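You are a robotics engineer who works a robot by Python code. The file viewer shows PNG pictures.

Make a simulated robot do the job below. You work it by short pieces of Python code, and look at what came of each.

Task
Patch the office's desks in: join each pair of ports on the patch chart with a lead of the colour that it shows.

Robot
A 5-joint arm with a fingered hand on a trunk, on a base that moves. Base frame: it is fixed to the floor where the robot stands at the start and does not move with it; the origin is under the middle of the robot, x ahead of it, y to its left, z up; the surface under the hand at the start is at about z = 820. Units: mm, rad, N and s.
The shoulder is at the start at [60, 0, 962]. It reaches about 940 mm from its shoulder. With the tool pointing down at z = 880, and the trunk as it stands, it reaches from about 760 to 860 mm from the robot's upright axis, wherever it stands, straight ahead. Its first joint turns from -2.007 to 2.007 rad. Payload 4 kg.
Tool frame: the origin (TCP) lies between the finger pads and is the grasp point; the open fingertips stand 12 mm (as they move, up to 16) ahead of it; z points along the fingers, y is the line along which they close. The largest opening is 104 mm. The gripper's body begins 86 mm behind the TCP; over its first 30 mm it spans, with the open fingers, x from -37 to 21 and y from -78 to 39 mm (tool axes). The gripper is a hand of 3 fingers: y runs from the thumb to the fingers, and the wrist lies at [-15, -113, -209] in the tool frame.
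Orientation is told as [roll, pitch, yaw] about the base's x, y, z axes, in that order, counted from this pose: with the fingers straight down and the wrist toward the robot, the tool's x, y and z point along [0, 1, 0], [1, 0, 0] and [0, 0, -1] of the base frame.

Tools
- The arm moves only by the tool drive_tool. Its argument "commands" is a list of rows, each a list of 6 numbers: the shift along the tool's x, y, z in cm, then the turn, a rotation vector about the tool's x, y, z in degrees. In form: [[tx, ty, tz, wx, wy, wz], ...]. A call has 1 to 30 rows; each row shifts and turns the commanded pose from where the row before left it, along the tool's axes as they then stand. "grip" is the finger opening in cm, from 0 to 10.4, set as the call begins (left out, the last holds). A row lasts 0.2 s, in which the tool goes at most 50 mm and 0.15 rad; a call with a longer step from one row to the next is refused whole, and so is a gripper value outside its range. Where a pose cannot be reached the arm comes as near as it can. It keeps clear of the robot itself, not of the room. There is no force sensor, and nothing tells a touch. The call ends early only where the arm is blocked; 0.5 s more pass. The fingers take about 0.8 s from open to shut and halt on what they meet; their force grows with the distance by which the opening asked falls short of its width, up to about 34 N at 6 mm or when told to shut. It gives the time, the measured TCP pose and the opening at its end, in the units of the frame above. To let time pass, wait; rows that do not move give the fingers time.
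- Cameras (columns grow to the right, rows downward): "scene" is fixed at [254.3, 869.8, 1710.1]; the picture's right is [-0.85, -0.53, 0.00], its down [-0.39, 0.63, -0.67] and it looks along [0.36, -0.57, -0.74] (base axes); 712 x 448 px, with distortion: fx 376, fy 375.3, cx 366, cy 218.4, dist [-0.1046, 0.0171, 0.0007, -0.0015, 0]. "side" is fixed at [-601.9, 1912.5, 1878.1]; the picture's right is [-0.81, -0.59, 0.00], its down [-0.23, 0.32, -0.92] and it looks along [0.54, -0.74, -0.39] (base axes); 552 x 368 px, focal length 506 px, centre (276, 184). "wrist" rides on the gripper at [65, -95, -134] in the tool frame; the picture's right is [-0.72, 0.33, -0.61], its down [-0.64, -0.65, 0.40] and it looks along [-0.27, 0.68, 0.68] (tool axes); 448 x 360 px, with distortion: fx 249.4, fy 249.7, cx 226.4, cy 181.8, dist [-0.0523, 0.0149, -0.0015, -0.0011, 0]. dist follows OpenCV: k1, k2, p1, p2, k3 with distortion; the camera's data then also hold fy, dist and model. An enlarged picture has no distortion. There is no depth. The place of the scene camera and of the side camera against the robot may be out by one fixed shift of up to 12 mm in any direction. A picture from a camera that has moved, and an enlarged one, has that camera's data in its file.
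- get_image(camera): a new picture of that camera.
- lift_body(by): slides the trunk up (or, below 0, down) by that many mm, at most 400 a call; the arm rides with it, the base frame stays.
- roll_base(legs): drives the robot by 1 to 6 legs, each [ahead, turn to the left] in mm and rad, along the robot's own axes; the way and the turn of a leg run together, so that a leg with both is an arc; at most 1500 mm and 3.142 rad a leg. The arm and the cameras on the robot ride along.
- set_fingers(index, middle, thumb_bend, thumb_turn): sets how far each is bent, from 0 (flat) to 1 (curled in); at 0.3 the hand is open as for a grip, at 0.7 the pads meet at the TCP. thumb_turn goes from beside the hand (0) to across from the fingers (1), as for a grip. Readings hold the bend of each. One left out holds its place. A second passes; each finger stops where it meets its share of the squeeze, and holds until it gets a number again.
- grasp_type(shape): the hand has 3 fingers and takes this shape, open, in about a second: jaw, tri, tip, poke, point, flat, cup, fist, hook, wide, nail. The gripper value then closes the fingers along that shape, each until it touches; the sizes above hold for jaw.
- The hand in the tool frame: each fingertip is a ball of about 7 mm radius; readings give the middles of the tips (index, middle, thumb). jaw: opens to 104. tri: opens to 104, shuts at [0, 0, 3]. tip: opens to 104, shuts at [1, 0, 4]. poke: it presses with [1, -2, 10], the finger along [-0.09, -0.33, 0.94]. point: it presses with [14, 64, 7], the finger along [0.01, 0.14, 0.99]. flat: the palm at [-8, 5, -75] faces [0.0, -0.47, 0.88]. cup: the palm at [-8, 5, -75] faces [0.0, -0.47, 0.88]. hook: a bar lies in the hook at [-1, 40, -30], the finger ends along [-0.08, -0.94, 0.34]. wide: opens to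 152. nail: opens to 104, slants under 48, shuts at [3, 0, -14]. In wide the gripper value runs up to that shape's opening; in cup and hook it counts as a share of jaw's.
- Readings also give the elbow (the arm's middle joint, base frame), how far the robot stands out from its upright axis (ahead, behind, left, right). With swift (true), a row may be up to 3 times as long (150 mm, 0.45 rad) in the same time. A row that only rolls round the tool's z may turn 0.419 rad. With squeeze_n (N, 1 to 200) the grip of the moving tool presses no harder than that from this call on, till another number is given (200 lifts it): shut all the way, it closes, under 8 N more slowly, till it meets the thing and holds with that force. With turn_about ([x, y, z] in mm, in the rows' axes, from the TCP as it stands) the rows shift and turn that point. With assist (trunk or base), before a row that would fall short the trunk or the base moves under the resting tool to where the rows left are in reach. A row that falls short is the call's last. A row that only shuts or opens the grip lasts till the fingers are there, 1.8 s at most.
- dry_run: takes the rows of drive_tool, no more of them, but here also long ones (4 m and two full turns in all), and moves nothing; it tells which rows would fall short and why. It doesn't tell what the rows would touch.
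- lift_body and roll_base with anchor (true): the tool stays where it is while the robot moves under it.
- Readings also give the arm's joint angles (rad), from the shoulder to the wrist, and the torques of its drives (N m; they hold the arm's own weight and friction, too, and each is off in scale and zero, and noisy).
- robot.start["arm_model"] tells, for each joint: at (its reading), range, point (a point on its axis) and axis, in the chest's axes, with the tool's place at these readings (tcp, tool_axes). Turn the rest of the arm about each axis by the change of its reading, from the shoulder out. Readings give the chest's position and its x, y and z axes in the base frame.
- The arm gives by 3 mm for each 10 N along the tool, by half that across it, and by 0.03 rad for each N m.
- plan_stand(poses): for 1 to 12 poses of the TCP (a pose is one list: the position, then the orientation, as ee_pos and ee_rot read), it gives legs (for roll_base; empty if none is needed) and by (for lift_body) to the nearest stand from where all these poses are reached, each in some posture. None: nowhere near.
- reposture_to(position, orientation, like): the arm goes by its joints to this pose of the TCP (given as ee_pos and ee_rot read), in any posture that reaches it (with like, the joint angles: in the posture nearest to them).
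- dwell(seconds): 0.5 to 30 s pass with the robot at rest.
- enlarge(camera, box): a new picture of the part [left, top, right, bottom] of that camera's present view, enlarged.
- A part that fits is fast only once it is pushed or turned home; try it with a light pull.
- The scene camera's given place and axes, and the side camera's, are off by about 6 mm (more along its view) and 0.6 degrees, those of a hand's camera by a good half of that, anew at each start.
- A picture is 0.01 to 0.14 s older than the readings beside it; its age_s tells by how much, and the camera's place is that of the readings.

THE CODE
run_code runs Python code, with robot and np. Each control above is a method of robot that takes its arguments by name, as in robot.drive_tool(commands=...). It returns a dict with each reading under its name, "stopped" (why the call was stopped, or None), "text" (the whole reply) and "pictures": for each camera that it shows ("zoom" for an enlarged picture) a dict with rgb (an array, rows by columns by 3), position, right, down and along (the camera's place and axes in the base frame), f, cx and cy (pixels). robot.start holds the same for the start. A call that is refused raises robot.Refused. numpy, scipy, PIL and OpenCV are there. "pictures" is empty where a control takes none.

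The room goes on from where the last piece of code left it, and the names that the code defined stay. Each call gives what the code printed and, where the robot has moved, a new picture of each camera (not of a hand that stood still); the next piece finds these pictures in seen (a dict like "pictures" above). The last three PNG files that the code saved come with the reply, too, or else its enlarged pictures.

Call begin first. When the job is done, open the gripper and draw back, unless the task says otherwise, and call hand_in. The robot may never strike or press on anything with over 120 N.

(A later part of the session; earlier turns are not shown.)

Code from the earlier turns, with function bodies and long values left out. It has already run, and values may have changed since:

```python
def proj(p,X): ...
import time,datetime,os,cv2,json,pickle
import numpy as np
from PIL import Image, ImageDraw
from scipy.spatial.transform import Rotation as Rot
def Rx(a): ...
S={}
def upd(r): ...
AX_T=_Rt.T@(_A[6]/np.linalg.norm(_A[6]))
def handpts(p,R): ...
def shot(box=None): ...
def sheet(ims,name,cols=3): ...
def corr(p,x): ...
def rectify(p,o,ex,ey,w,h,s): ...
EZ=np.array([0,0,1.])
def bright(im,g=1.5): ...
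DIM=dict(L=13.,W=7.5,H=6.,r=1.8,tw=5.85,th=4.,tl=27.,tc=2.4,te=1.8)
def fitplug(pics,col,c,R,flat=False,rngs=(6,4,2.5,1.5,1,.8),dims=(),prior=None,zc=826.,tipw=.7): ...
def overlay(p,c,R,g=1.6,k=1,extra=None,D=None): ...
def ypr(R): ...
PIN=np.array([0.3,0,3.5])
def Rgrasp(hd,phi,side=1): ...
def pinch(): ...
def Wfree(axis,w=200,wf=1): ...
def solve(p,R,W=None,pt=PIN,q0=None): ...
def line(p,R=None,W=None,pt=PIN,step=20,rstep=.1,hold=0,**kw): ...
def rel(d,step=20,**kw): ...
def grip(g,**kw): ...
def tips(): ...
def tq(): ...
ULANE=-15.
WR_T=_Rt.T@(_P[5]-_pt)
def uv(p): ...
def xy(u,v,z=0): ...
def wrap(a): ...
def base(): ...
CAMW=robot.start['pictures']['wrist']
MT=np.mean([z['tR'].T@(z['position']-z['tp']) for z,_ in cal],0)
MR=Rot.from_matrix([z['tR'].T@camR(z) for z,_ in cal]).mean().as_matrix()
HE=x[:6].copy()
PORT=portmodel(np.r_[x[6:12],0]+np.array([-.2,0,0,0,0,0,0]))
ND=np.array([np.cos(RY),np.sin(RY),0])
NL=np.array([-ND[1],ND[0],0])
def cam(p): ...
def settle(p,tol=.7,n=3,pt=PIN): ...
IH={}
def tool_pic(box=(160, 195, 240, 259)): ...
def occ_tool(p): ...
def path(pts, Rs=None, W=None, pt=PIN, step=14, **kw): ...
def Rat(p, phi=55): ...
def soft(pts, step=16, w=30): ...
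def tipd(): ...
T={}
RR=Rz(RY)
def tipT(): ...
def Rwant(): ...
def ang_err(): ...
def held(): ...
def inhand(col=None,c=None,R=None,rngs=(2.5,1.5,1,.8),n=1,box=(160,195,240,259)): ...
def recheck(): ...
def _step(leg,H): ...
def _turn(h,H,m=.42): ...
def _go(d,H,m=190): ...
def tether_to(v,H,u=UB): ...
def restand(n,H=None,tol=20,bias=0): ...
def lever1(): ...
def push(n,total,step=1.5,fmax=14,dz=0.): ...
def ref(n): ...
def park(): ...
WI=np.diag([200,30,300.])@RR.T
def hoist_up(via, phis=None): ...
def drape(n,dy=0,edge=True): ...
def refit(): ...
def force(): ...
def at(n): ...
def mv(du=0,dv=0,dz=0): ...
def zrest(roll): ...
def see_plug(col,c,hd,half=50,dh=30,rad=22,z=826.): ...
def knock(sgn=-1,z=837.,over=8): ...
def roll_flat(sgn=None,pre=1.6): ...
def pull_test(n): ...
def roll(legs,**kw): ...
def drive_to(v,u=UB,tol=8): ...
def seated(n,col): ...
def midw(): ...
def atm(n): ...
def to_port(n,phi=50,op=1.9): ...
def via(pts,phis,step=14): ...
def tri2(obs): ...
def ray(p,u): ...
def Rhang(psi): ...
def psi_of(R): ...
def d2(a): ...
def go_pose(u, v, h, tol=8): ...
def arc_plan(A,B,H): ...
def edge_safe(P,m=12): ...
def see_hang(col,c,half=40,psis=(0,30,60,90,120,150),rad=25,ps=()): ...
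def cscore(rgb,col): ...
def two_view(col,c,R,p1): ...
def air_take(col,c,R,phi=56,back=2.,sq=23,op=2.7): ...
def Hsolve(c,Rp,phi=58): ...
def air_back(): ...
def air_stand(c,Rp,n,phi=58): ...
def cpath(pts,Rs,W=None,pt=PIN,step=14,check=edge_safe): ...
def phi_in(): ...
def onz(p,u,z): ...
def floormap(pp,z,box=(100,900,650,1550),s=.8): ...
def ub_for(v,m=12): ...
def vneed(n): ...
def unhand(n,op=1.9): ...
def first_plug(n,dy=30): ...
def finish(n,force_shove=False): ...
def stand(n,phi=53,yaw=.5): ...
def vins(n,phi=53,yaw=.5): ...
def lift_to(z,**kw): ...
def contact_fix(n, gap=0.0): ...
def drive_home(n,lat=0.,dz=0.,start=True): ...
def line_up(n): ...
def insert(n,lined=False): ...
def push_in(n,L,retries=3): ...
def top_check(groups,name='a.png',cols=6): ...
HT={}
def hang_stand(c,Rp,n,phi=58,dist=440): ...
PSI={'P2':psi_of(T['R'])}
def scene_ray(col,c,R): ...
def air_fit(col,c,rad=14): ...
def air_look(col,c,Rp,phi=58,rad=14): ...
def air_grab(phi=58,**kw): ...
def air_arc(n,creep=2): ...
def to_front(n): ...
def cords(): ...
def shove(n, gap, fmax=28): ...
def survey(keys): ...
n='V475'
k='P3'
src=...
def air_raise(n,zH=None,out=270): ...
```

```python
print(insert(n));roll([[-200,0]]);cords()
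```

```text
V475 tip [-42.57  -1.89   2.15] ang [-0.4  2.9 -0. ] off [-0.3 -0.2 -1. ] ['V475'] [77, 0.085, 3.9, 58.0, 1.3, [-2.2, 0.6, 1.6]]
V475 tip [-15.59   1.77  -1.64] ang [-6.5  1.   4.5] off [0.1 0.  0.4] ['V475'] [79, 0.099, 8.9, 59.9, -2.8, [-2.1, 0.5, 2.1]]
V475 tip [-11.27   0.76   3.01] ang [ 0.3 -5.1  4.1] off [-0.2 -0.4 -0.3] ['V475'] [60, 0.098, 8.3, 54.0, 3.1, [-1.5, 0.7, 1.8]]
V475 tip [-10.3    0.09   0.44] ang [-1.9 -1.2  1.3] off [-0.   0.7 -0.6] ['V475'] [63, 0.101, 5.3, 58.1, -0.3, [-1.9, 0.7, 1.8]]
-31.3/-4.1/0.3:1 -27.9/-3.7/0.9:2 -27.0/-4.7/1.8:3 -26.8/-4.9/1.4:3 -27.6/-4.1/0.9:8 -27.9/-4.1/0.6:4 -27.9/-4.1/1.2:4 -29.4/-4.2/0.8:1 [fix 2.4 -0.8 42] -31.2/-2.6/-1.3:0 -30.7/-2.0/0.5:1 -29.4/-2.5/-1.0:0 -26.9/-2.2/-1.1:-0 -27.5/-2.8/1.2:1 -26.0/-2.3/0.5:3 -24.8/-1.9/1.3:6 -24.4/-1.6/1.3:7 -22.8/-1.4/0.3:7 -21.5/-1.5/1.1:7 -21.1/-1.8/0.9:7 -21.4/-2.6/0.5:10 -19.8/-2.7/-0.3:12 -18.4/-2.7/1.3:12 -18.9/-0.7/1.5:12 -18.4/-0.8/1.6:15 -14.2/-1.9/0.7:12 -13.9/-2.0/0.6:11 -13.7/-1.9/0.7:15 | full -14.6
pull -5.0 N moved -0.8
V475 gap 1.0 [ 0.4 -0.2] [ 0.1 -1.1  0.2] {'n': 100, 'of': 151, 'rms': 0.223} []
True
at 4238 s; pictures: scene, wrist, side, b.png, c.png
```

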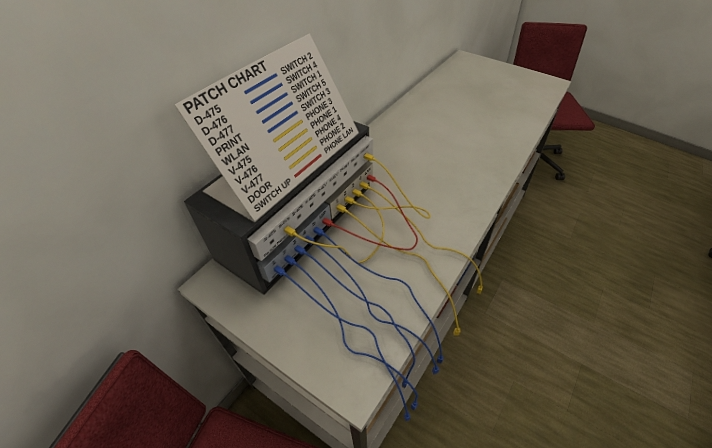

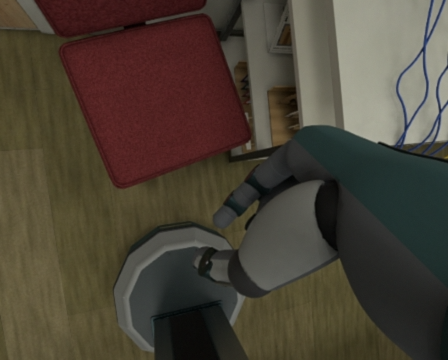

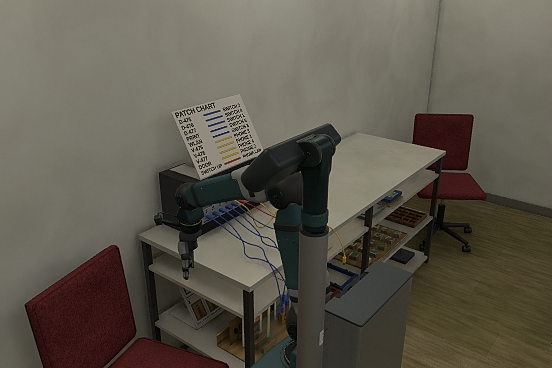

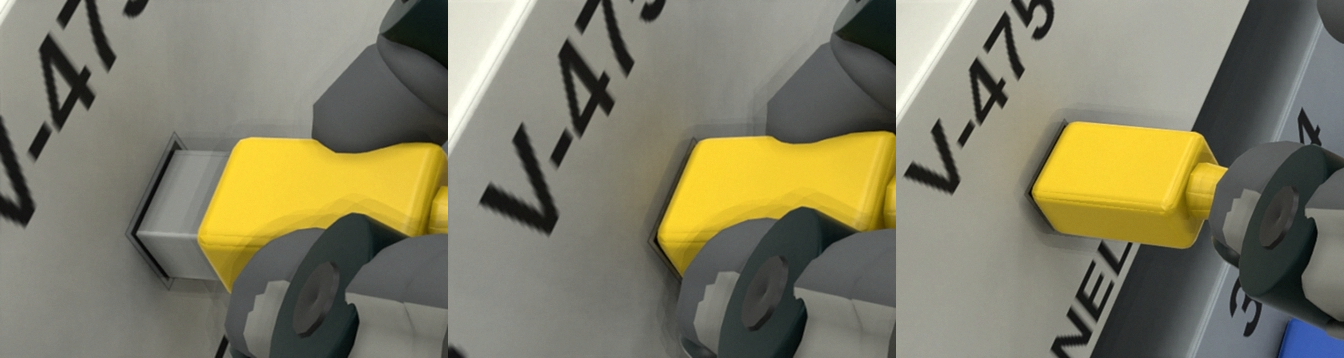

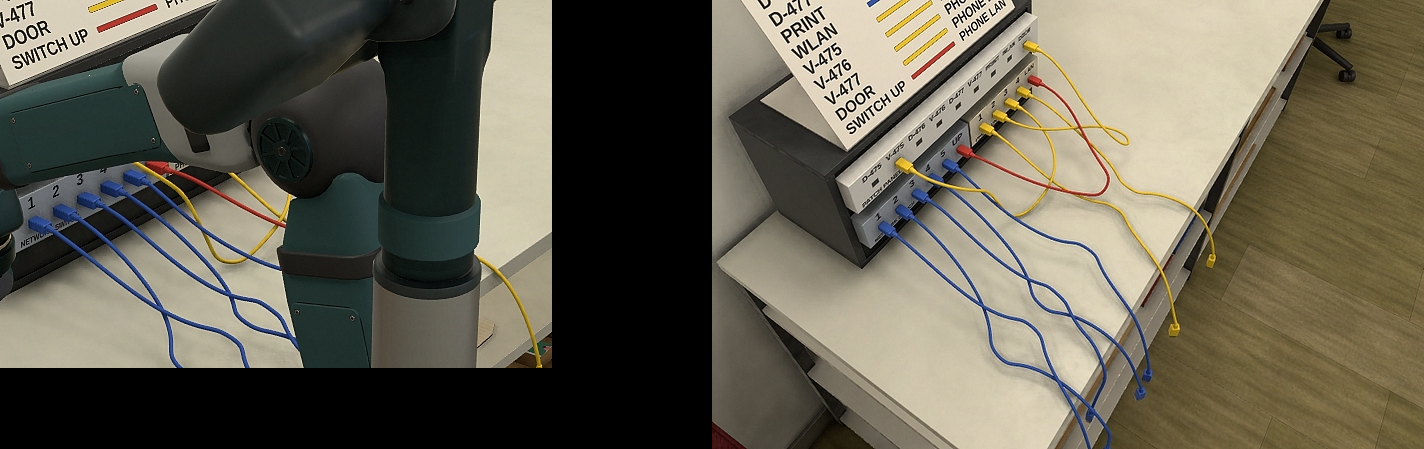

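```python
n='WLAN';k='S3';air_stand(HT[k],Rhang(185),n,phi=56);air_look('b',HT[k],Rhang(185),phi=56)
pp=cam(shot());im=rectify(pp,xy(350,530,700),-NL,-EZ,260,260,2.5);im=bright(im).copy()
for z in range(600,821,20): y=int((830-z)*2.5);cv2.line(im,(0,y),(25,y),(0,255,0));cv2.putText(im,str(z),(28,y+4),0,.4,(0,255,0))
Image.fromarray(im).save('b.png')
B,q,e=Hsolve(T['c'],T['R'],56);H=handpts(T['c']+EZ*2-B@PIN,B);print(np.round(np.c_[H@ND,H@NL,H[:,2]]).astype(int).tolist())
```

```text
stand [ -44. -157.] 625 [129.  58. -78.] [501. 287.] 703
[341.2 545. ] 667.3 {'n': 148, 'of': 148, 'rms': 0.075, 'q': 0.006, 'psi': 189, 'nose': [0.01, 0.01, -1.0], 'alt': [(9, 0.006), (9, 0.006)], 'k': 0.8, 'miss': 1.0, 'good': True, 'sn': 69} hand [-0.  56.  -4.2]
[[346, 546, 662], [342, 571, 666], [346, 519, 666], [306, 590, 695], [334, 592, 714], [314, 500, 694], [333, 502, 708], [269, 598, 725], [312, 602, 754], [321, 464, 775], [273, 460, 743], [310, 581, 776], [204, 422, 734], [201, 457, 734], [230, 439, 730], [205, 437, 767], [244, 422, 853]]
at 4268 s; pictures: scene, wrist, side, a.png, b.png
```

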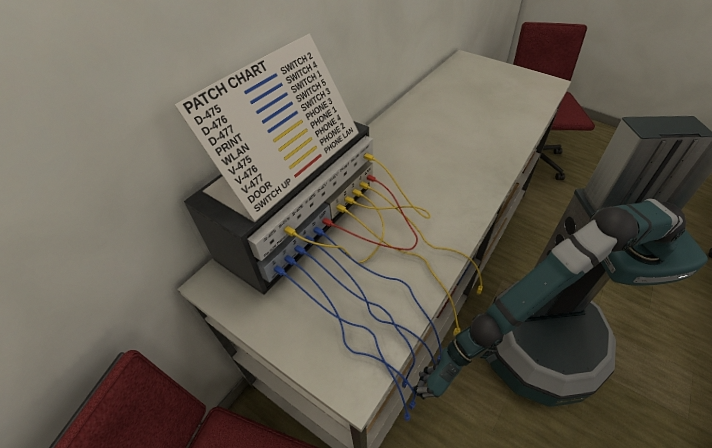

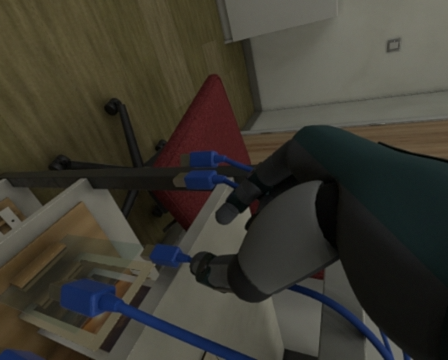

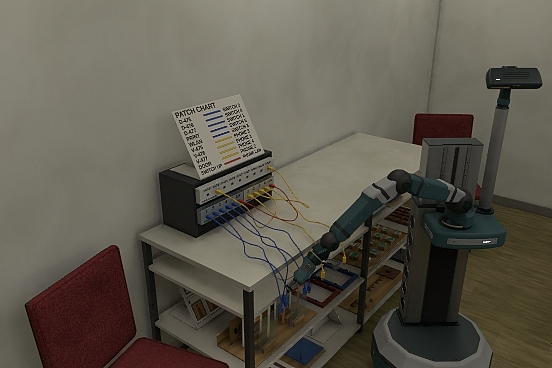

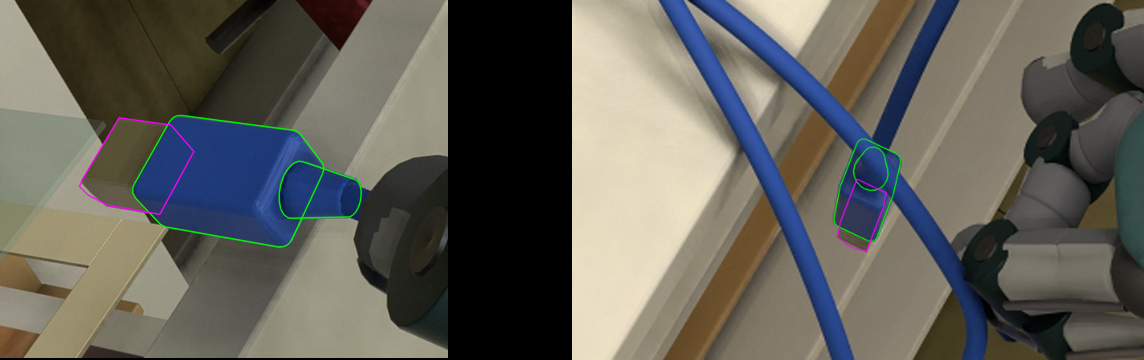

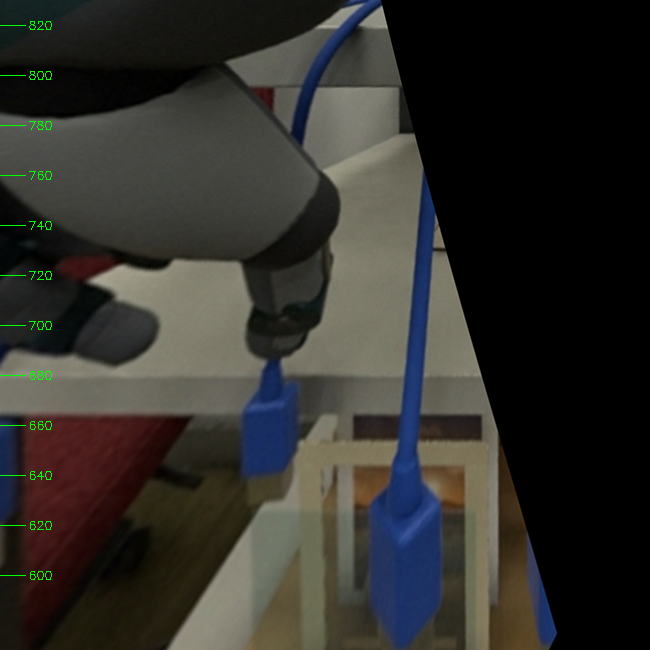

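```python
src='''
def air_take(col,c,R,phi=56,back=2.,sq=23,op=2.7,top=0.,m=8,thick=False):
    B,q,e=Hsolve(c,R,phi);W=np.eye(3)*100;Rh=B@Rgrasp(0,phi).T;g=c-R[:,0]*back+Rh[:,2]*top;print('hand vs plug',e)
    assert edge_safe([(g-B@PIN,B)],m)
    if abs(S['r']['opening']-op*10)>3: grip(op)
    line(g+Rh[:,2]*22-Rh[:,0]*10,B,W,step=10);line(g+Rh[:,2]*4,B,W,step=6);line(g,B,W,step=3);settle(g,tol=1.2,n=1)
    Rx_=Rx(np.pi/2) if thick else np.eye(3)
    i1=overlay(cam(shot([150,185,270,281])),c,R@Rx_)
    grip(0,squeeze_n=sq);upd(robot.dwell(seconds=.8))
    Rin=Rgrasp(0,phi).T;IH.update(c=PIN+Rin[:,0]*back-Rin[:,2]*top,R=Rin@Rx_,col=col,side=1)
    inf,im=inhand(rngs=(4,2.5,1.5,1,.8));print(inf);T['ih']=inf;return i1,im
'''
open('lib14.py','a').write(src);exec(src)
ok=air_grab(phi=56,top=1.8,m=3);print(refit(),tq())
```

```text
hand vs plug [-0.  56.  -4.2]
{'n': 21, 'of': 139, 'rms': 0.179, 'yaw': 6.6, 'phi': 20.0, 'roll': -0.6, 'pinch': [-1.7, -0.1, 1.0], 'tips': 24.8}
held True
{'n': 39, 'of': 128, 'rms': 0.214, 'yaw': 28.0, 'phi': 1.4, 'roll': -10.8, 'pinch': [-2.9, 0.2, -1.9], 'tips': 24.8}
False [ -0.55 -24.1   -8.55  -0.56  -0.09]
at 4275 s; pictures: scene, wrist, side, a.png, c.png
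```

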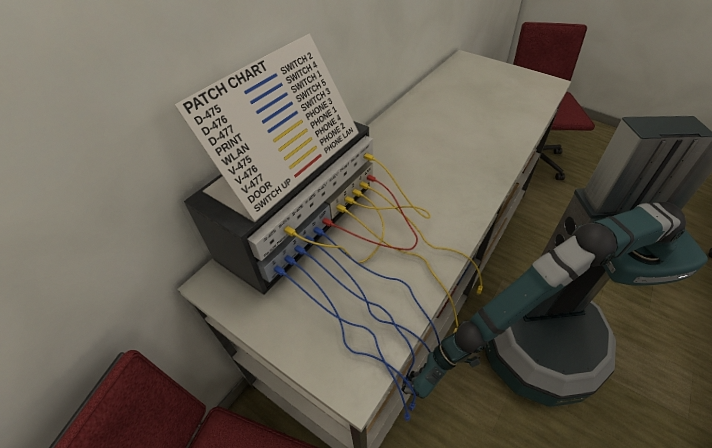

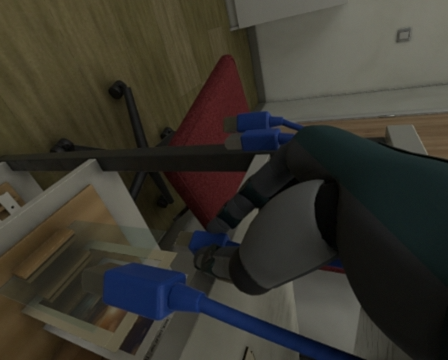

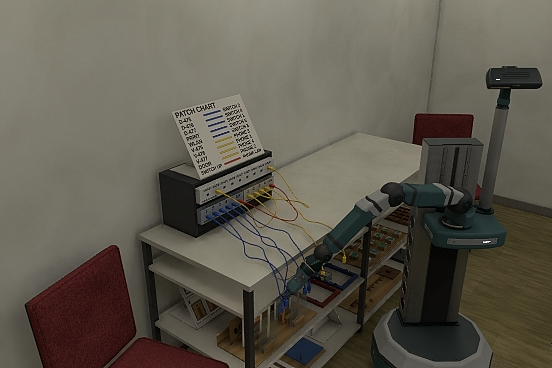

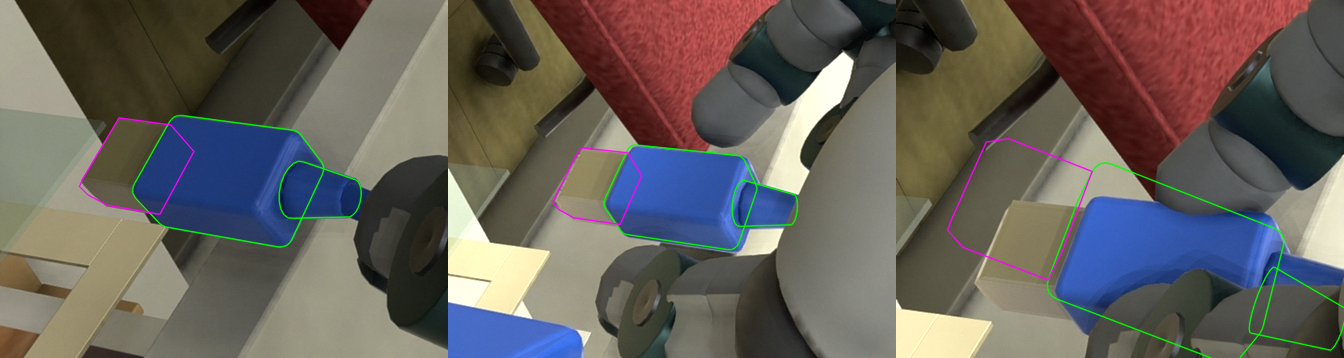

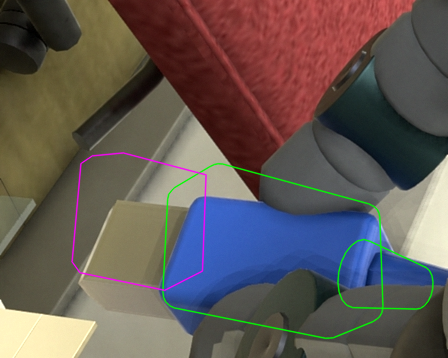

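```python
src='''
def fresh_fit(col=None,phis=(45,56,67),thick=False):
    col=col or IH['col'];p=tool_pic((160,200,245,268));p['occ']=occ_tool(p);Tp=tips();mid=(Tp[0]+Tp[2])/2;best=None
    kk=2 if thick else 1;pr=lambda c1,R1:np.array([((c1-mid)@R1[:,kk])*.35,R1[1,0]*2,R1[1,3-kk]*3])
    for f in phis:
        for back,top in ((2,0),(2,3),(-2,1.5)):
            Rin=Rgrasp(0,f).T;c,R,inf=fitplug([p],col,mid+Rin[:,0]*back-Rin[:,2]*top,Rin@(Rx(np.pi/2) if thick else np.eye(3)),rngs=(3,2,1.5,1,.8),prior=pr)
            s=inf['n']*np.exp(-inf['rms']*8)*(np.abs(R.T@(mid-c)).max()<7)
            if best is None or s>best[0]: best=(s,c,R)
    IH.update(c=best[1],R=best[2],col=col);ok=recheck();Image.fromarray(T['im4']).save('c.png');return ok
'''
open('lib14.py','a').write(src);exec(src)
print(tips());rel(-ND*25+EZ*5,step=6);print(tips());print(fresh_fit())
```

```text
[[  1.3   7.6   4.9]
 [ -9.4  -3.3 -53.7]
 [ -0.5 -17.    2.8]]
[[  2.    6.7   5.5]
 [ -9.3  -2.6 -58.2]
 [ -1.5 -16.5   2.8]]
{'n': 82, 'of': 152, 'rms': 0.076, 'yaw': 6.5, 'phi': 53.6, 'roll': -5.1, 'pinch': [-1.2, -0.1, 2.1], 'tips': 23.6}
True
at 4277 s; pictures: scene, wrist, side, c.png
```

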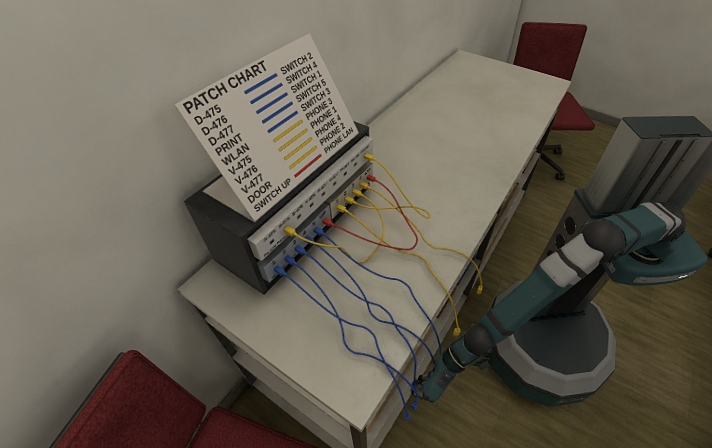

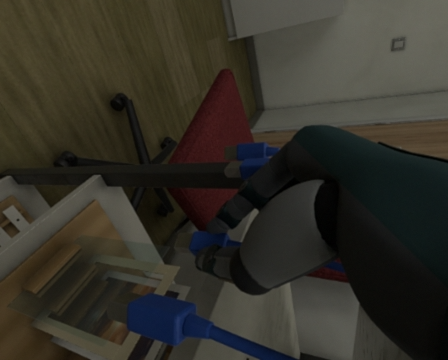

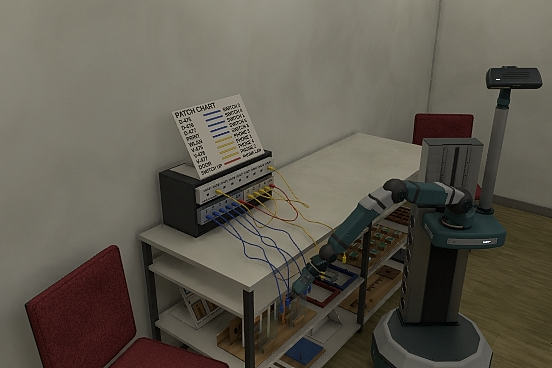

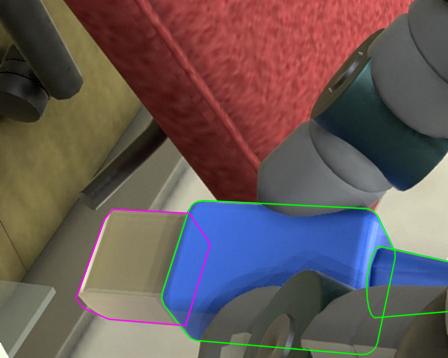

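```python
src='''
def tool_pic(box=None):
    Tp=tips();mid=(Tp[0]+Tp[2])/2;q=dict(CAMW);q['position']=MT.copy();q['right'],q['down'],q['along']=MR.T
    d=np.round(proj(q,mid)-proj(q,PIN));box=np.array((160,195,240,259) if box is None else box)+np.r_[d,d]
    z=shot(list(box));p=dict(z);p['position']=MT.copy();p['right'],p['down'],p['along']=MR.T;return corr(p,HE)
def yaw_in(): return float(Rot.from_matrix(Rgrasp(0,30)@IH['R']).as_euler('ZYX',degrees=True)[0])
def air_arc(n,creep=2):
    r,C=T['arc'];H=T['H'];dz=1080-S['chest'][2];IH['col']=IH['col'].lower()
    if dz>20: soft([H-EZ*dz*.3]);lift_to(1080);soft([H])
    u,v=stand(n,max(phi_in()-creep,46),float(np.clip(yaw_in()-1.5,0,4)));b=base();a0=np.arctan2(*(b[:2]-C)[::-1])%(2*np.pi)
    a1=np.pi-np.arcsin(min(.95,(v-C[1])/r));a1=max(a1,np.arccos(np.clip((ULANE-10-C[0])/r,-1,1)));dl=a1-a0
    m=int(np.ceil(abs(dl)/.8));roll([[-r*dl/m,dl/m]]*m);assert held();print('arc end',np.round(base(),2),'want',round(u),round(v))
    H=xy(min(uv(H)[0],520),(uv(H)[1]+uv(PORT[n])[1]+60)/2,H[2]);T['H']=H
    if abs(v-base()[1])>25: tether_to(v,H,u=min(u,ULANE))
    else: _turn(0,H)
    _go(ub_for(base()[1])-base()[0]-1,H)
    print(np.round(base(),2),refit(),np.round(vneed(n)))
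'''
open('lib14.py','a').write(src);exec(src)
soft([pinch()-ND*50+EZ*15],step=10);air_raise(n,out=255);print(refit());cords()
```

```text
H [501. 288.] C [501. 288.] r 703 plug [80.1  0.4 -7.7]
{'n': 84, 'of': 153, 'rms': 0.103, 'yaw': 7.5, 'phi': 49.8, 'roll': -3.0, 'pinch': [-1.7, 0.6, 2.2], 'tips': 21.8}
True
at 4290 s; pictures: scene, wrist, side, c.png
```

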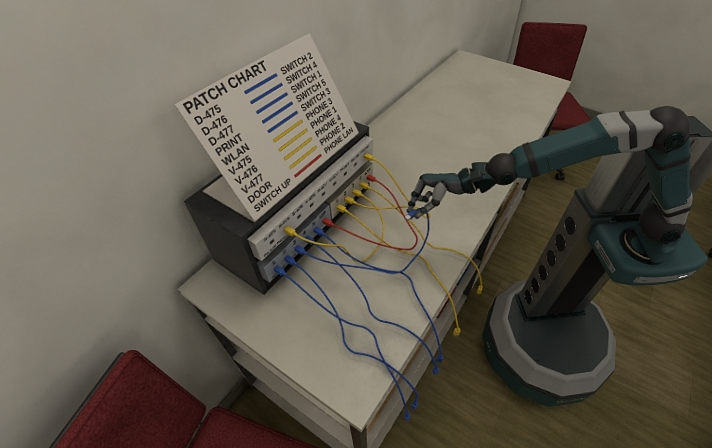

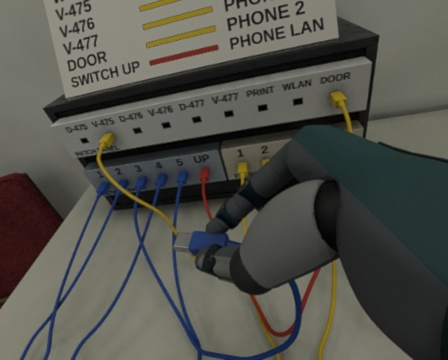

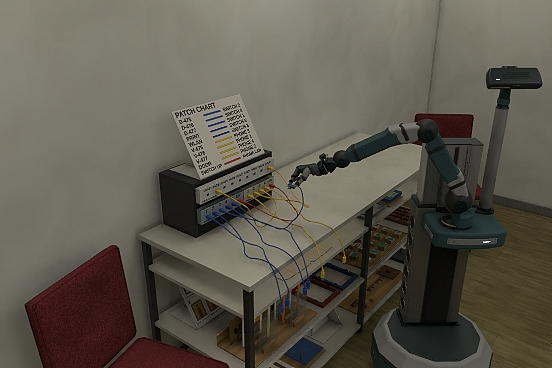

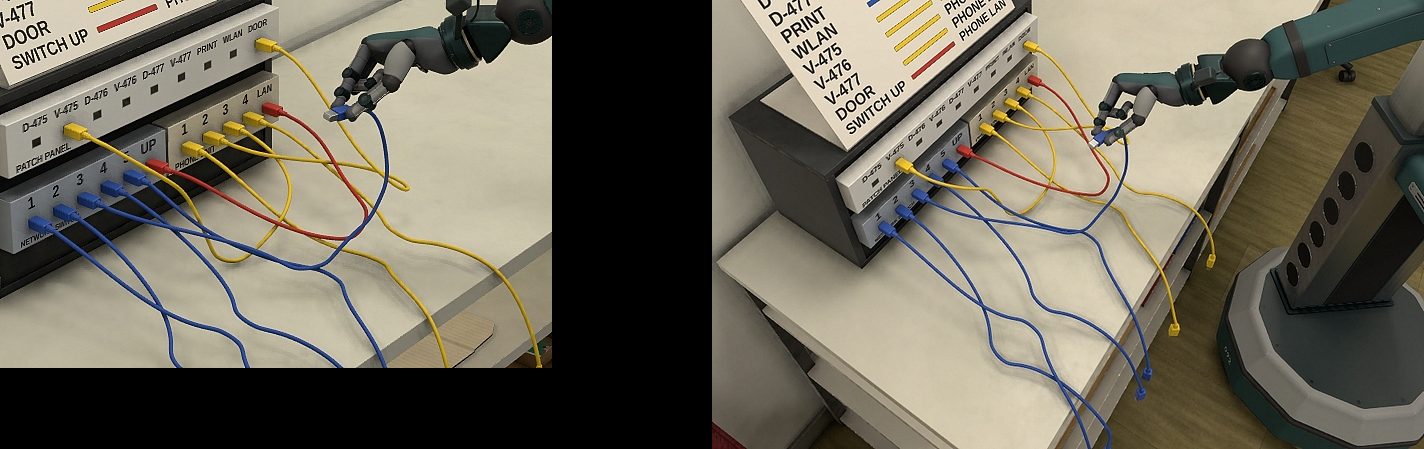

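```python
air_arc(n,creep=3);to_front(n);print(refit(),np.round(vneed(n)),tips());cords()
q,ep,er=solve(PORT[n]+ND*13,Rwant(),WI,pt=tipT());print(q,ep,np.degrees(RR.T@er))
```

```text
arc end [-47.59 753.68   0.88] want 44 811
{'n': 93, 'of': 159, 'rms': 0.088, 'yaw': 7.8, 'phi': 40.8, 'roll': -2.2, 'pinch': [-3.0, 0.5, 2.4], 'tips': 22.2}
[ 41.34 808.2   -0.  ] True [996. 830. -55.]
{'n': 75, 'of': 155, 'rms': 0.199, 'yaw': 10.3, 'phi': 52.5, 'roll': 2.6, 'pinch': [-1.4, -0.5, -2.5], 'tips': 22.2}
True [918. 743. -52.] [[  1.3   5.9   4.5]
 [ -9.2  -2.5 -59.4]
 [ -2.3 -16.    3.6]]
[ 0.82  1.1   0.9  -0.05  1.35] [-0. -0.  0.] [  0.37 -12.39   0.43]
at 4334 s; pictures: scene, wrist, side, c.png
```

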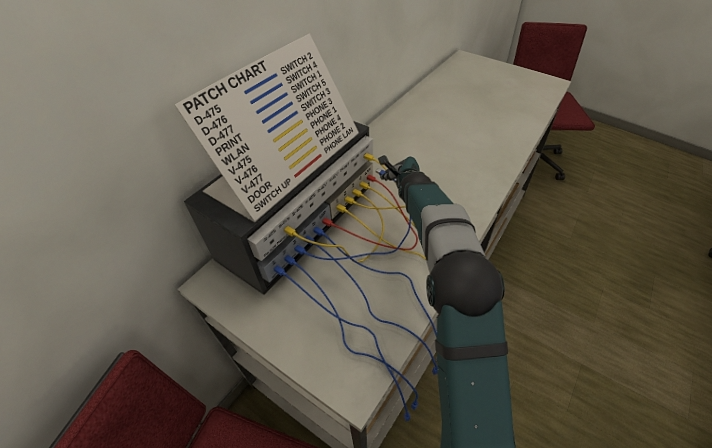

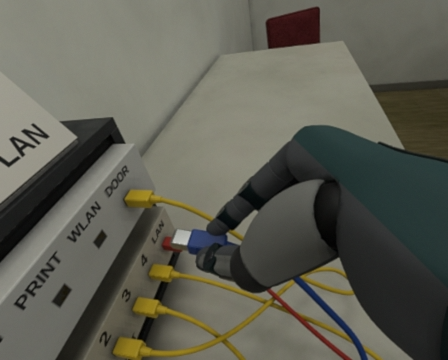

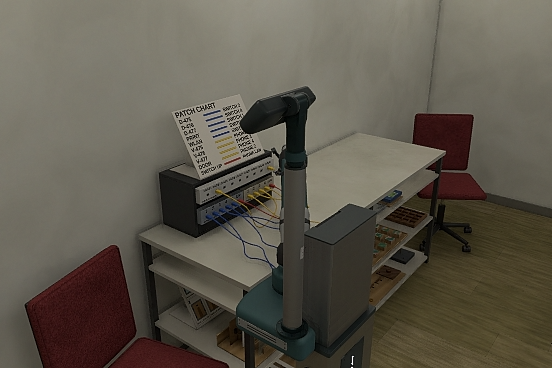

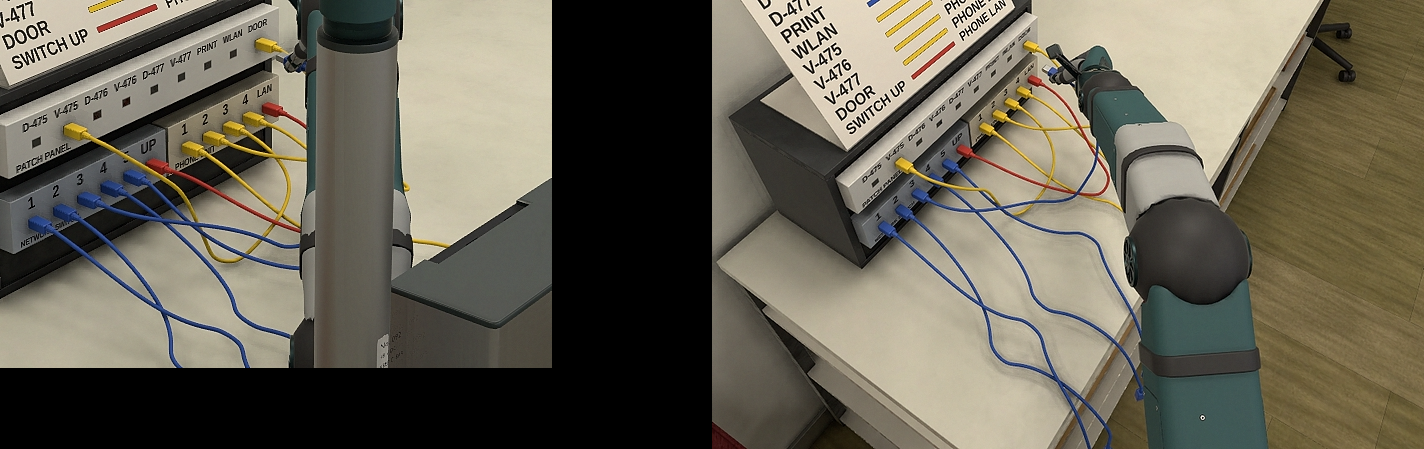

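```python
WI0=np.diag([200,30,300.])@RR.T;WI=np.diag([200,85,300.])@RR.T
p=PORT[n]-ND*65-EZ*3;path([p],[Rat(p,50)],Wfree(EZ,60,10),step=12);print(fresh_fit(phis=(33,41,50)))
q,ep,er=solve(PORT[n]+ND*13,Rwant(),WI,pt=tipT());print(q,ep,np.degrees(RR.T@er))
src='''
def push_in(n,L,retries=3):
    lg=lambda:L.append('%.1f/%.1f/%.1f:%.0f'%(*at(n),force()))
    po=IH['R'].T@(PIN-IH['c']);full=-(DIM['L']-po[0]);mouth=full-13.3
    for tr in range(retries+1):
        for k in range(16):
            a=at(n);h=po[2]-a[2]
            if (a[0]>mouth+4.5 and abs(h)<2.2) or force()>7.5: break
            ins=a[0]>mouth+2.4;mv(.6 if (ins and abs(h)>2.5) else 1.3,0,float(np.clip(h*.6,-1.3,1.3))*ins);lg()
        if at(n)[0]>mouth+2.6: break
        if tr==retries: return False
        for k in range(6):
            if force()<3.5: break
            mv(-1.);lg()
        old=dict(IH);dv,dz,sc=contact_fix(n);IH.update(old);L.append('[fix %.1f %.1f %.0f]'%(dv,dz,sc))
        if dz<-3 and sc<30: return False
        mv(-3.);mv(0,dv*.75,dz*.85);lg()
    T['im_c']=bright(shot([160,205,230,261])['rgb'],1.8)
    hi=0
    for k in range(30):
        u=at(n)[0];f=force();hi=hi+1 if (f>11 and u>full-.6) else 0;h=po[2]-at(n)[2]
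        if not held() or f>16 or hi>=3 or u>full+2.5: break
        mv(1.3 if abs(h)<2.5 else .5,float(np.clip(-atm(n)[1],-1,1))*.3,float(np.clip(h,-2,2))*.5);lg()
    return at(n)[0]>full-1.5 and held()
'''
open('lib14.py','a').write(src);exec(src)
```

```text
{'n': 92, 'of': 157, 'rms': 0.124, 'yaw': 8.4, 'phi': 40.8, 'roll': -2.9, 'pinch': [-2.9, 0.3, 1.8], 'tips': 22.2}
True
[0.82 1.19 0.56 0.46 1.21] [-0. -0.  0.] [ 1.79 -9.22  1.37]
at 4335 s; pictures: scene, wrist, side, c.png
```

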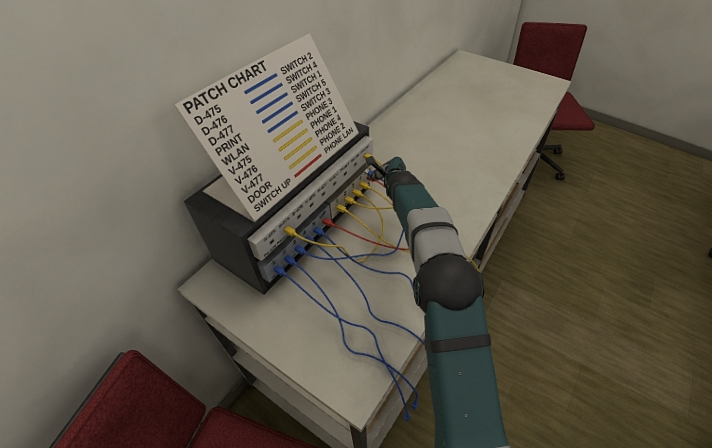

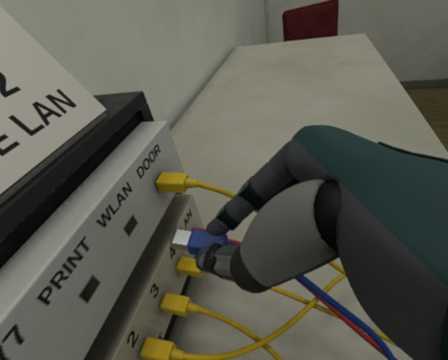

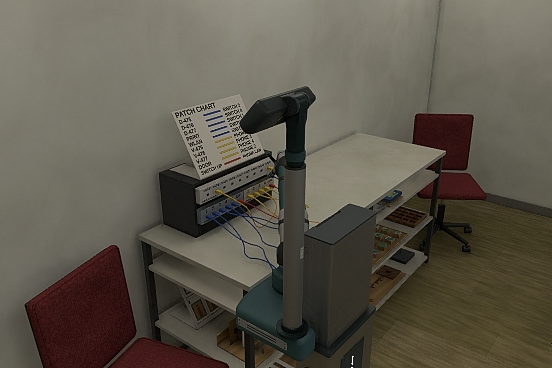

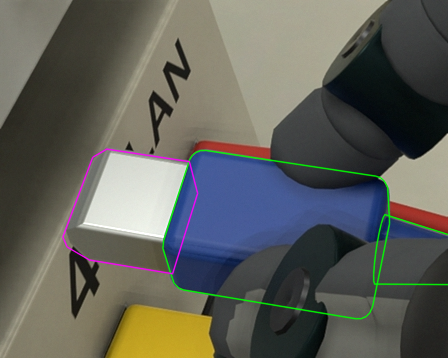

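```python
WI=np.diag([200,70,300.])@RR.T
print(insert(n));WI=WI0
```

```text
WLAN tip [-46.07   1.09  -1.93] ang [4.1 1.  1.2] off [-0.3 -0.4 -0.7] ['WLAN'] [83, 0.138, 8.8, 48.3, 0.7, [-2.1, -0.3, -1.0]]
WLAN tip [-13.11   0.79   0.78] ang [ -1.2 -12.4   0.5] off [0.4 1.2 0.6] ['WLAN'] [86, 0.085, 8.6, 42.0, -1.4, [-3.3, 0.2, 1.5]]
WLAN tip [-11.95  -0.49   0.33] ang [ -1.2 -12.2   0.5] off [0.7 2.1 1. ] ['WLAN'] [85, 0.1, 8.7, 42.2, -1.4, [-3.4, 0.2, 1.5]]
WLAN tip [-10.7   -0.32  -0.13] ang [ -1.9 -12.3   0.7] off [-0.3 -0.1 -0.7] ['WLAN'] [91, 0.109, 8.6, 42.2, -2.1, [-3.4, 0.2, 1.6]]
-29.5/-5.1/-3.3:0 -28.9/-5.1/-3.4:0 -27.8/-5.2/-3.0:0 -27.8/-5.4/-3.0:2 -27.3/-5.4/-3.2:5 -26.2/-4.0/-2.9:7 -26.3/-4.9/-1.5:9 -25.7/-4.4/-1.7:10 -23.7/-4.5/-0.3:8 -22.1/-4.6/1.4:3 -22.1/-5.7/2.7:5 -22.3/-4.3/2.8:7 -20.3/-5.1/4.1:9 -20.0/-5.1/3.9:11 -19.6/-3.7/3.3:14 -19.3/-3.9/3.3:14 -19.2/-3.6/2.5:15 -17.3/-4.0/4.5:17 | full -15.9
pull -3.4 N moved -1.5
WLAN gap 4.8 [-0.3  0.2] [ 2.6  0.1 -0.1] {'n': 115, 'of': 159, 'rms': 0.13} []
-41.2/0.1/-0.5:1 -38.6/-1.2/-0.3:3 -39.3/0.2/-0.5:3 -36.2/-0.7/1.2:3 -37.4/0.3/1.6:4 -34.6/-0.4/0.5:4 -34.7/-0.6/0.1:6 -32.9/0.2/-0.8:8 -32.8/-0.6/-1.0:9 -32.7/-0.5/-0.8:11 -33.2/-1.4/-0.9:13 -30.5/-0.2/0.6:9 -30.2/-0.5/0.5:11 -30.0/-2.1/0.3:12 -29.8/-1.6/0.1:14 -28.5/-0.9/0.5:16 -28.3/-0.4/0.4:20 19.5
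WLAN gap -1.1 [ 0.3 -0.1] [ 0.5 -0.9  0.1] {'n': 118, 'of': 159, 'rms': 0.171} []
True
at 4385 s; pictures: scene, wrist, side, b.png
```

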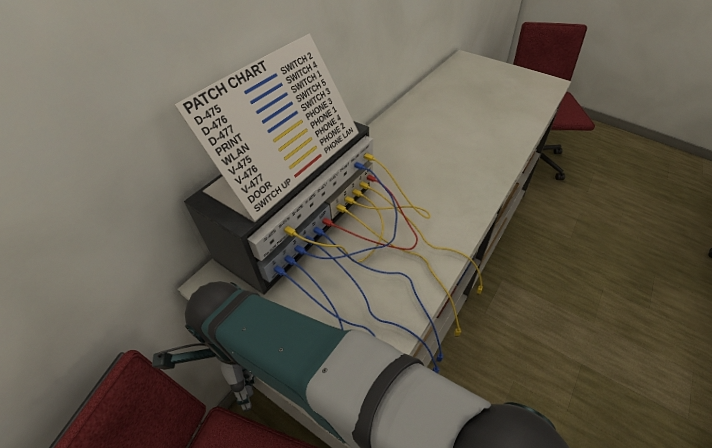

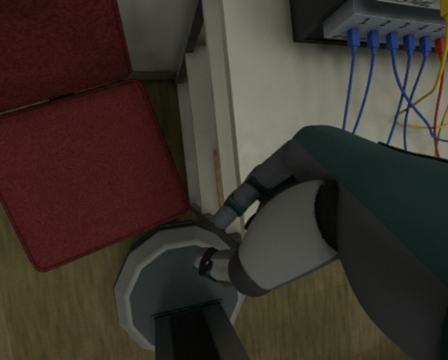

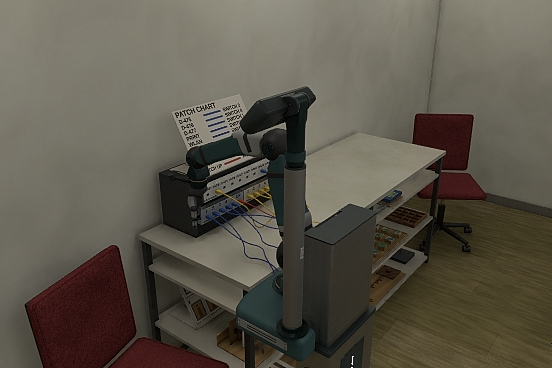

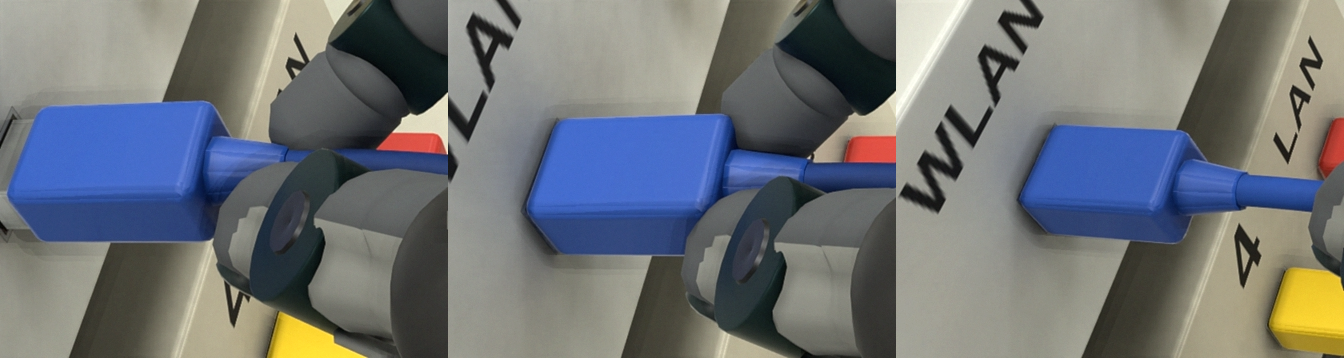

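```python
def held(): return 16.5<tipd()<29 and abs(tips()[0][2]-tips()[2][2])<9
k='S1';Rp=Rhang(PSI[k]-90);c=HT[k];R=Rp@Rgrasp(0,58);w=uv(c-R@PIN+R@WR_T);a=uv(R@AX_T);be=np.arctan2(a[1],a[0]);sh=w-470*d2(be);Cc=uv(c)-[40,0];h=be+np.pi/2
for it in range(5): A=sh-60*d2(h);h=np.arctan2(*(A-Cc)[::-1])-np.pi/2
print(A,np.degrees([be,wrap(h)]));go_pose(*A,wrap(h));lift_to(980)
air_look('b',c,Rp);Rp=T['R']@Rx(np.pi/2)
if not 100<psi_of(Rp)<200: Rp=Rp@Rx(np.pi)
print(psi_of(Rp),Hsolve(T['c'],Rp)[2])
```

```text
[-277.86  382.28] [ 18.83 114.41]
[288.9 622.2] 685.8 {'n': 133, 'of': 136, 'rms': 0.095, 'q': 0.011, 'psi': 233, 'nose': [0.01, -0.0, -1.0], 'alt': [(52, 0.011), (162, 0.032)], 'k': -1.8, 'miss': 0.7, 'good': True, 'sn': 84} hand [ -0.   58.  -88.1]
142.51459540557212 [ 0.  58.   1.9]
at 4411 s; pictures: scene, wrist, side, a.png
```

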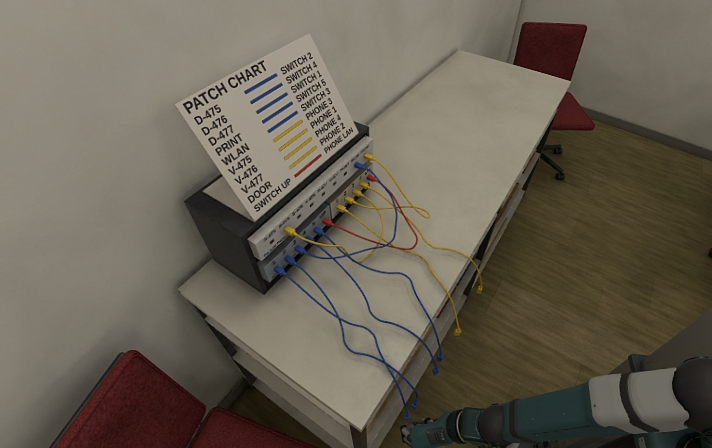

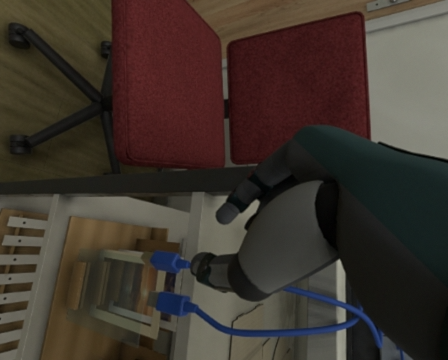

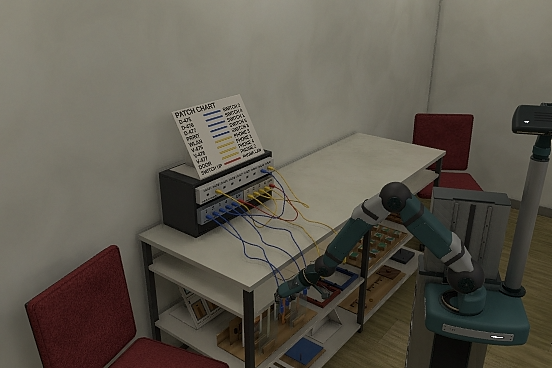

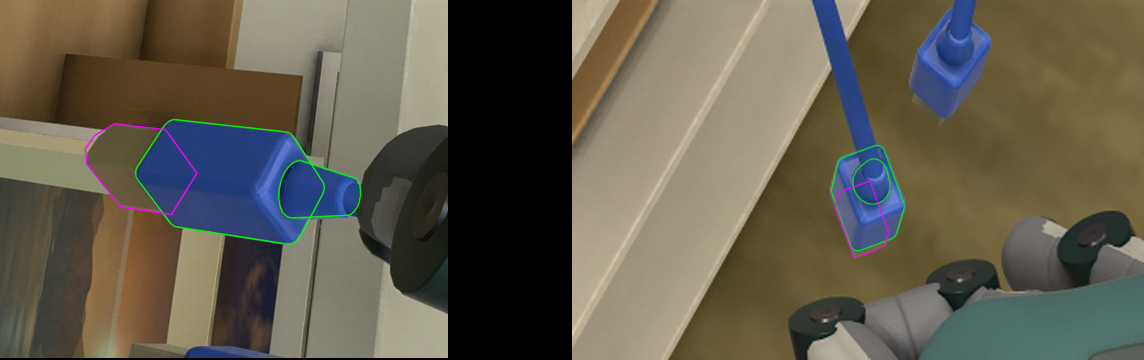

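```python
i1,i2=air_take('b',T['c'],Rp,phi=58,op=2.3,thick=True,sq=15);sheet([i1,i2],'a.png');print(tipd());assert held()
soft([np.r_[xy(*Cc)[:2],pinch()[2]+8]],step=8)
b=base();r=np.linalg.norm(b[:2]-Cc);dl=np.radians(-60);roll([[-r*dl/2,dl/2]]*2);print(base(),uv(pinch()),tipd(),psi_of(S['R']@IH['R']))
soft([pinch()+ND*(280-pinch()@ND)-EZ*5],step=8);print(psi_of(S['R']@IH['R']),(handpts(S['p'],S['R'])@ND).max())
grip(2.7);upd(robot.dwell(seconds=1));Rh=S['R']@Rgrasp(0,58).T;rel(Rh[:,2]*30+EZ*15,step=8);rel(EZ*35-ND*15,step=10);upd(robot.dwell(seconds=1.5))
c1,R1,inf,im,im2=air_fit('b',HT[k],20);print(uv(c1),c1[2],inf);sheet([i1,i2,im,im2],'a.png',2)
```

```text
hand vs plug [ 0.  58.   1.9]
{'n': 63, 'of': 139, 'rms': 0.104, 'yaw': 4.3, 'phi': 55.7, 'roll': 90.7, 'pinch': [-1.2, 0.7, 0.5], 'tips': 21.4}
21.4
[-222.56  969.53    0.95] [248.86 630.41] 21.4 356.60591495546527
358.34804844317614 340.71965981246706
[290.76 626.99] 683.5672216201989 {'n': 140, 'of': 142, 'rms': 0.07, 'q': 0.006, 'psi': 157, 'nose': [-0.02, -0.0, -1.0], 'alt': [(157, 0.006), (157, 0.006)], 'k': -3.7, 'miss': 0.6, 'good': True, 'sn': 81}
at 4432 s; pictures: scene, wrist, side, a.png
```

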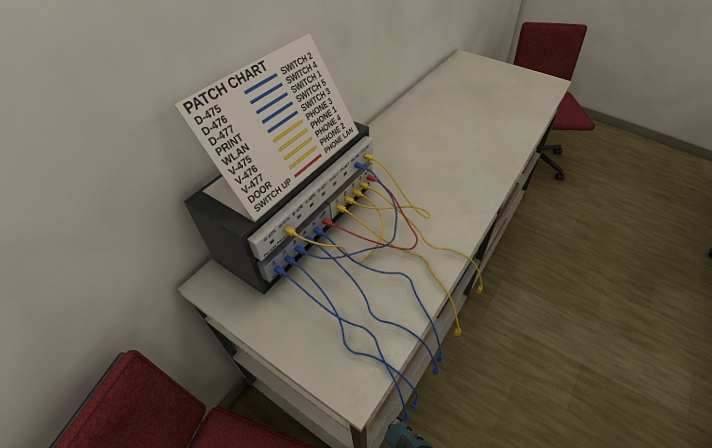

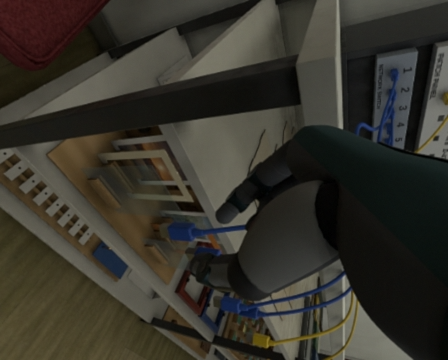

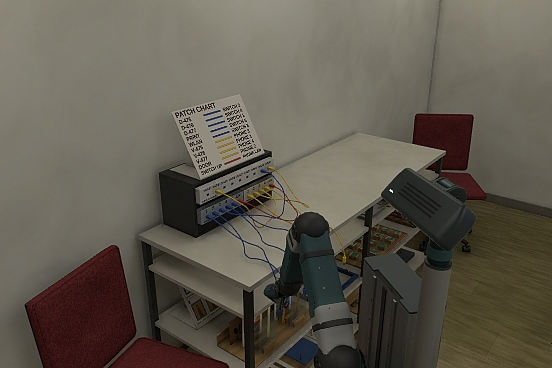

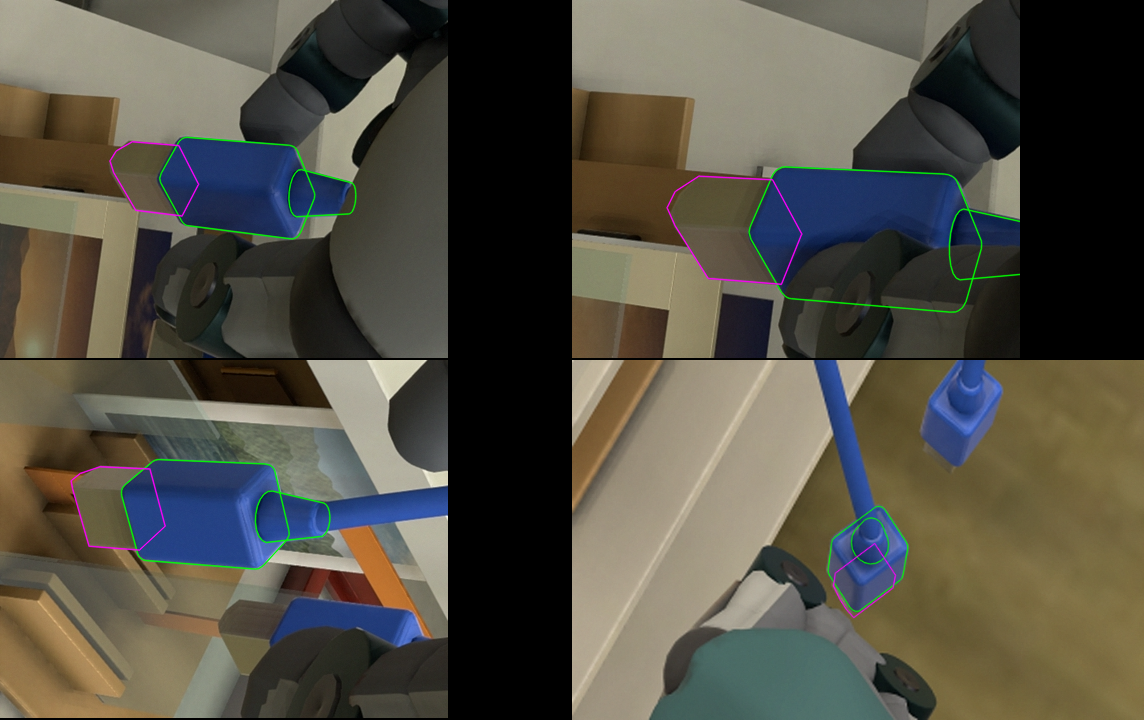

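```python
HT[k]=c1;PSI[k]=psi_of(R1)
soft([pinch()-ND*70+EZ*20,pinch()-ND*90+EZ*200],step=25)
n='D477';air_stand(HT[k],Rhang(PSI[k]),n,phi=62);air_look('b',HT[k],Rhang(PSI[k]),phi=62)
ok=air_grab(phi=62);print(refit(),tips())
```

```text
stand [-167.  251.] 430 [107.  35. -55.] [490. 451.] 686
[290.6 624.7] 682.9 {'n': 136, 'of': 145, 'rms': 0.075, 'q': 0.011, 'psi': 157, 'nose': [-0.02, -0.01, -1.0], 'alt': [(157, 0.011), (157, 0.011)], 'k': -2.6, 'miss': 1.1, 'good': True, 'sn': 81} hand [ 0.  62.   0.3]
hand vs plug [ 0.  62.   0.3]
{'n': 80, 'of': 151, 'rms': 0.084, 'yaw': -1.0, 'phi': 51.8, 'roll': 1.8, 'pinch': [-3.2, 0.5, -1.4], 'tips': 19.9}
held True
{'n': 78, 'of': 151, 'rms': 0.096, 'yaw': 8.0, 'phi': 51.4, 'roll': -0.8, 'pinch': [-1.1, 0.6, 1.1], 'tips': 19.9}
True [[  1.7   7.8   2.6]
 [ -9.5  -2.5 -57.9]
 [  2.  -12.1   2.4]]
at 4472 s; pictures: scene, wrist, side, a.png
```

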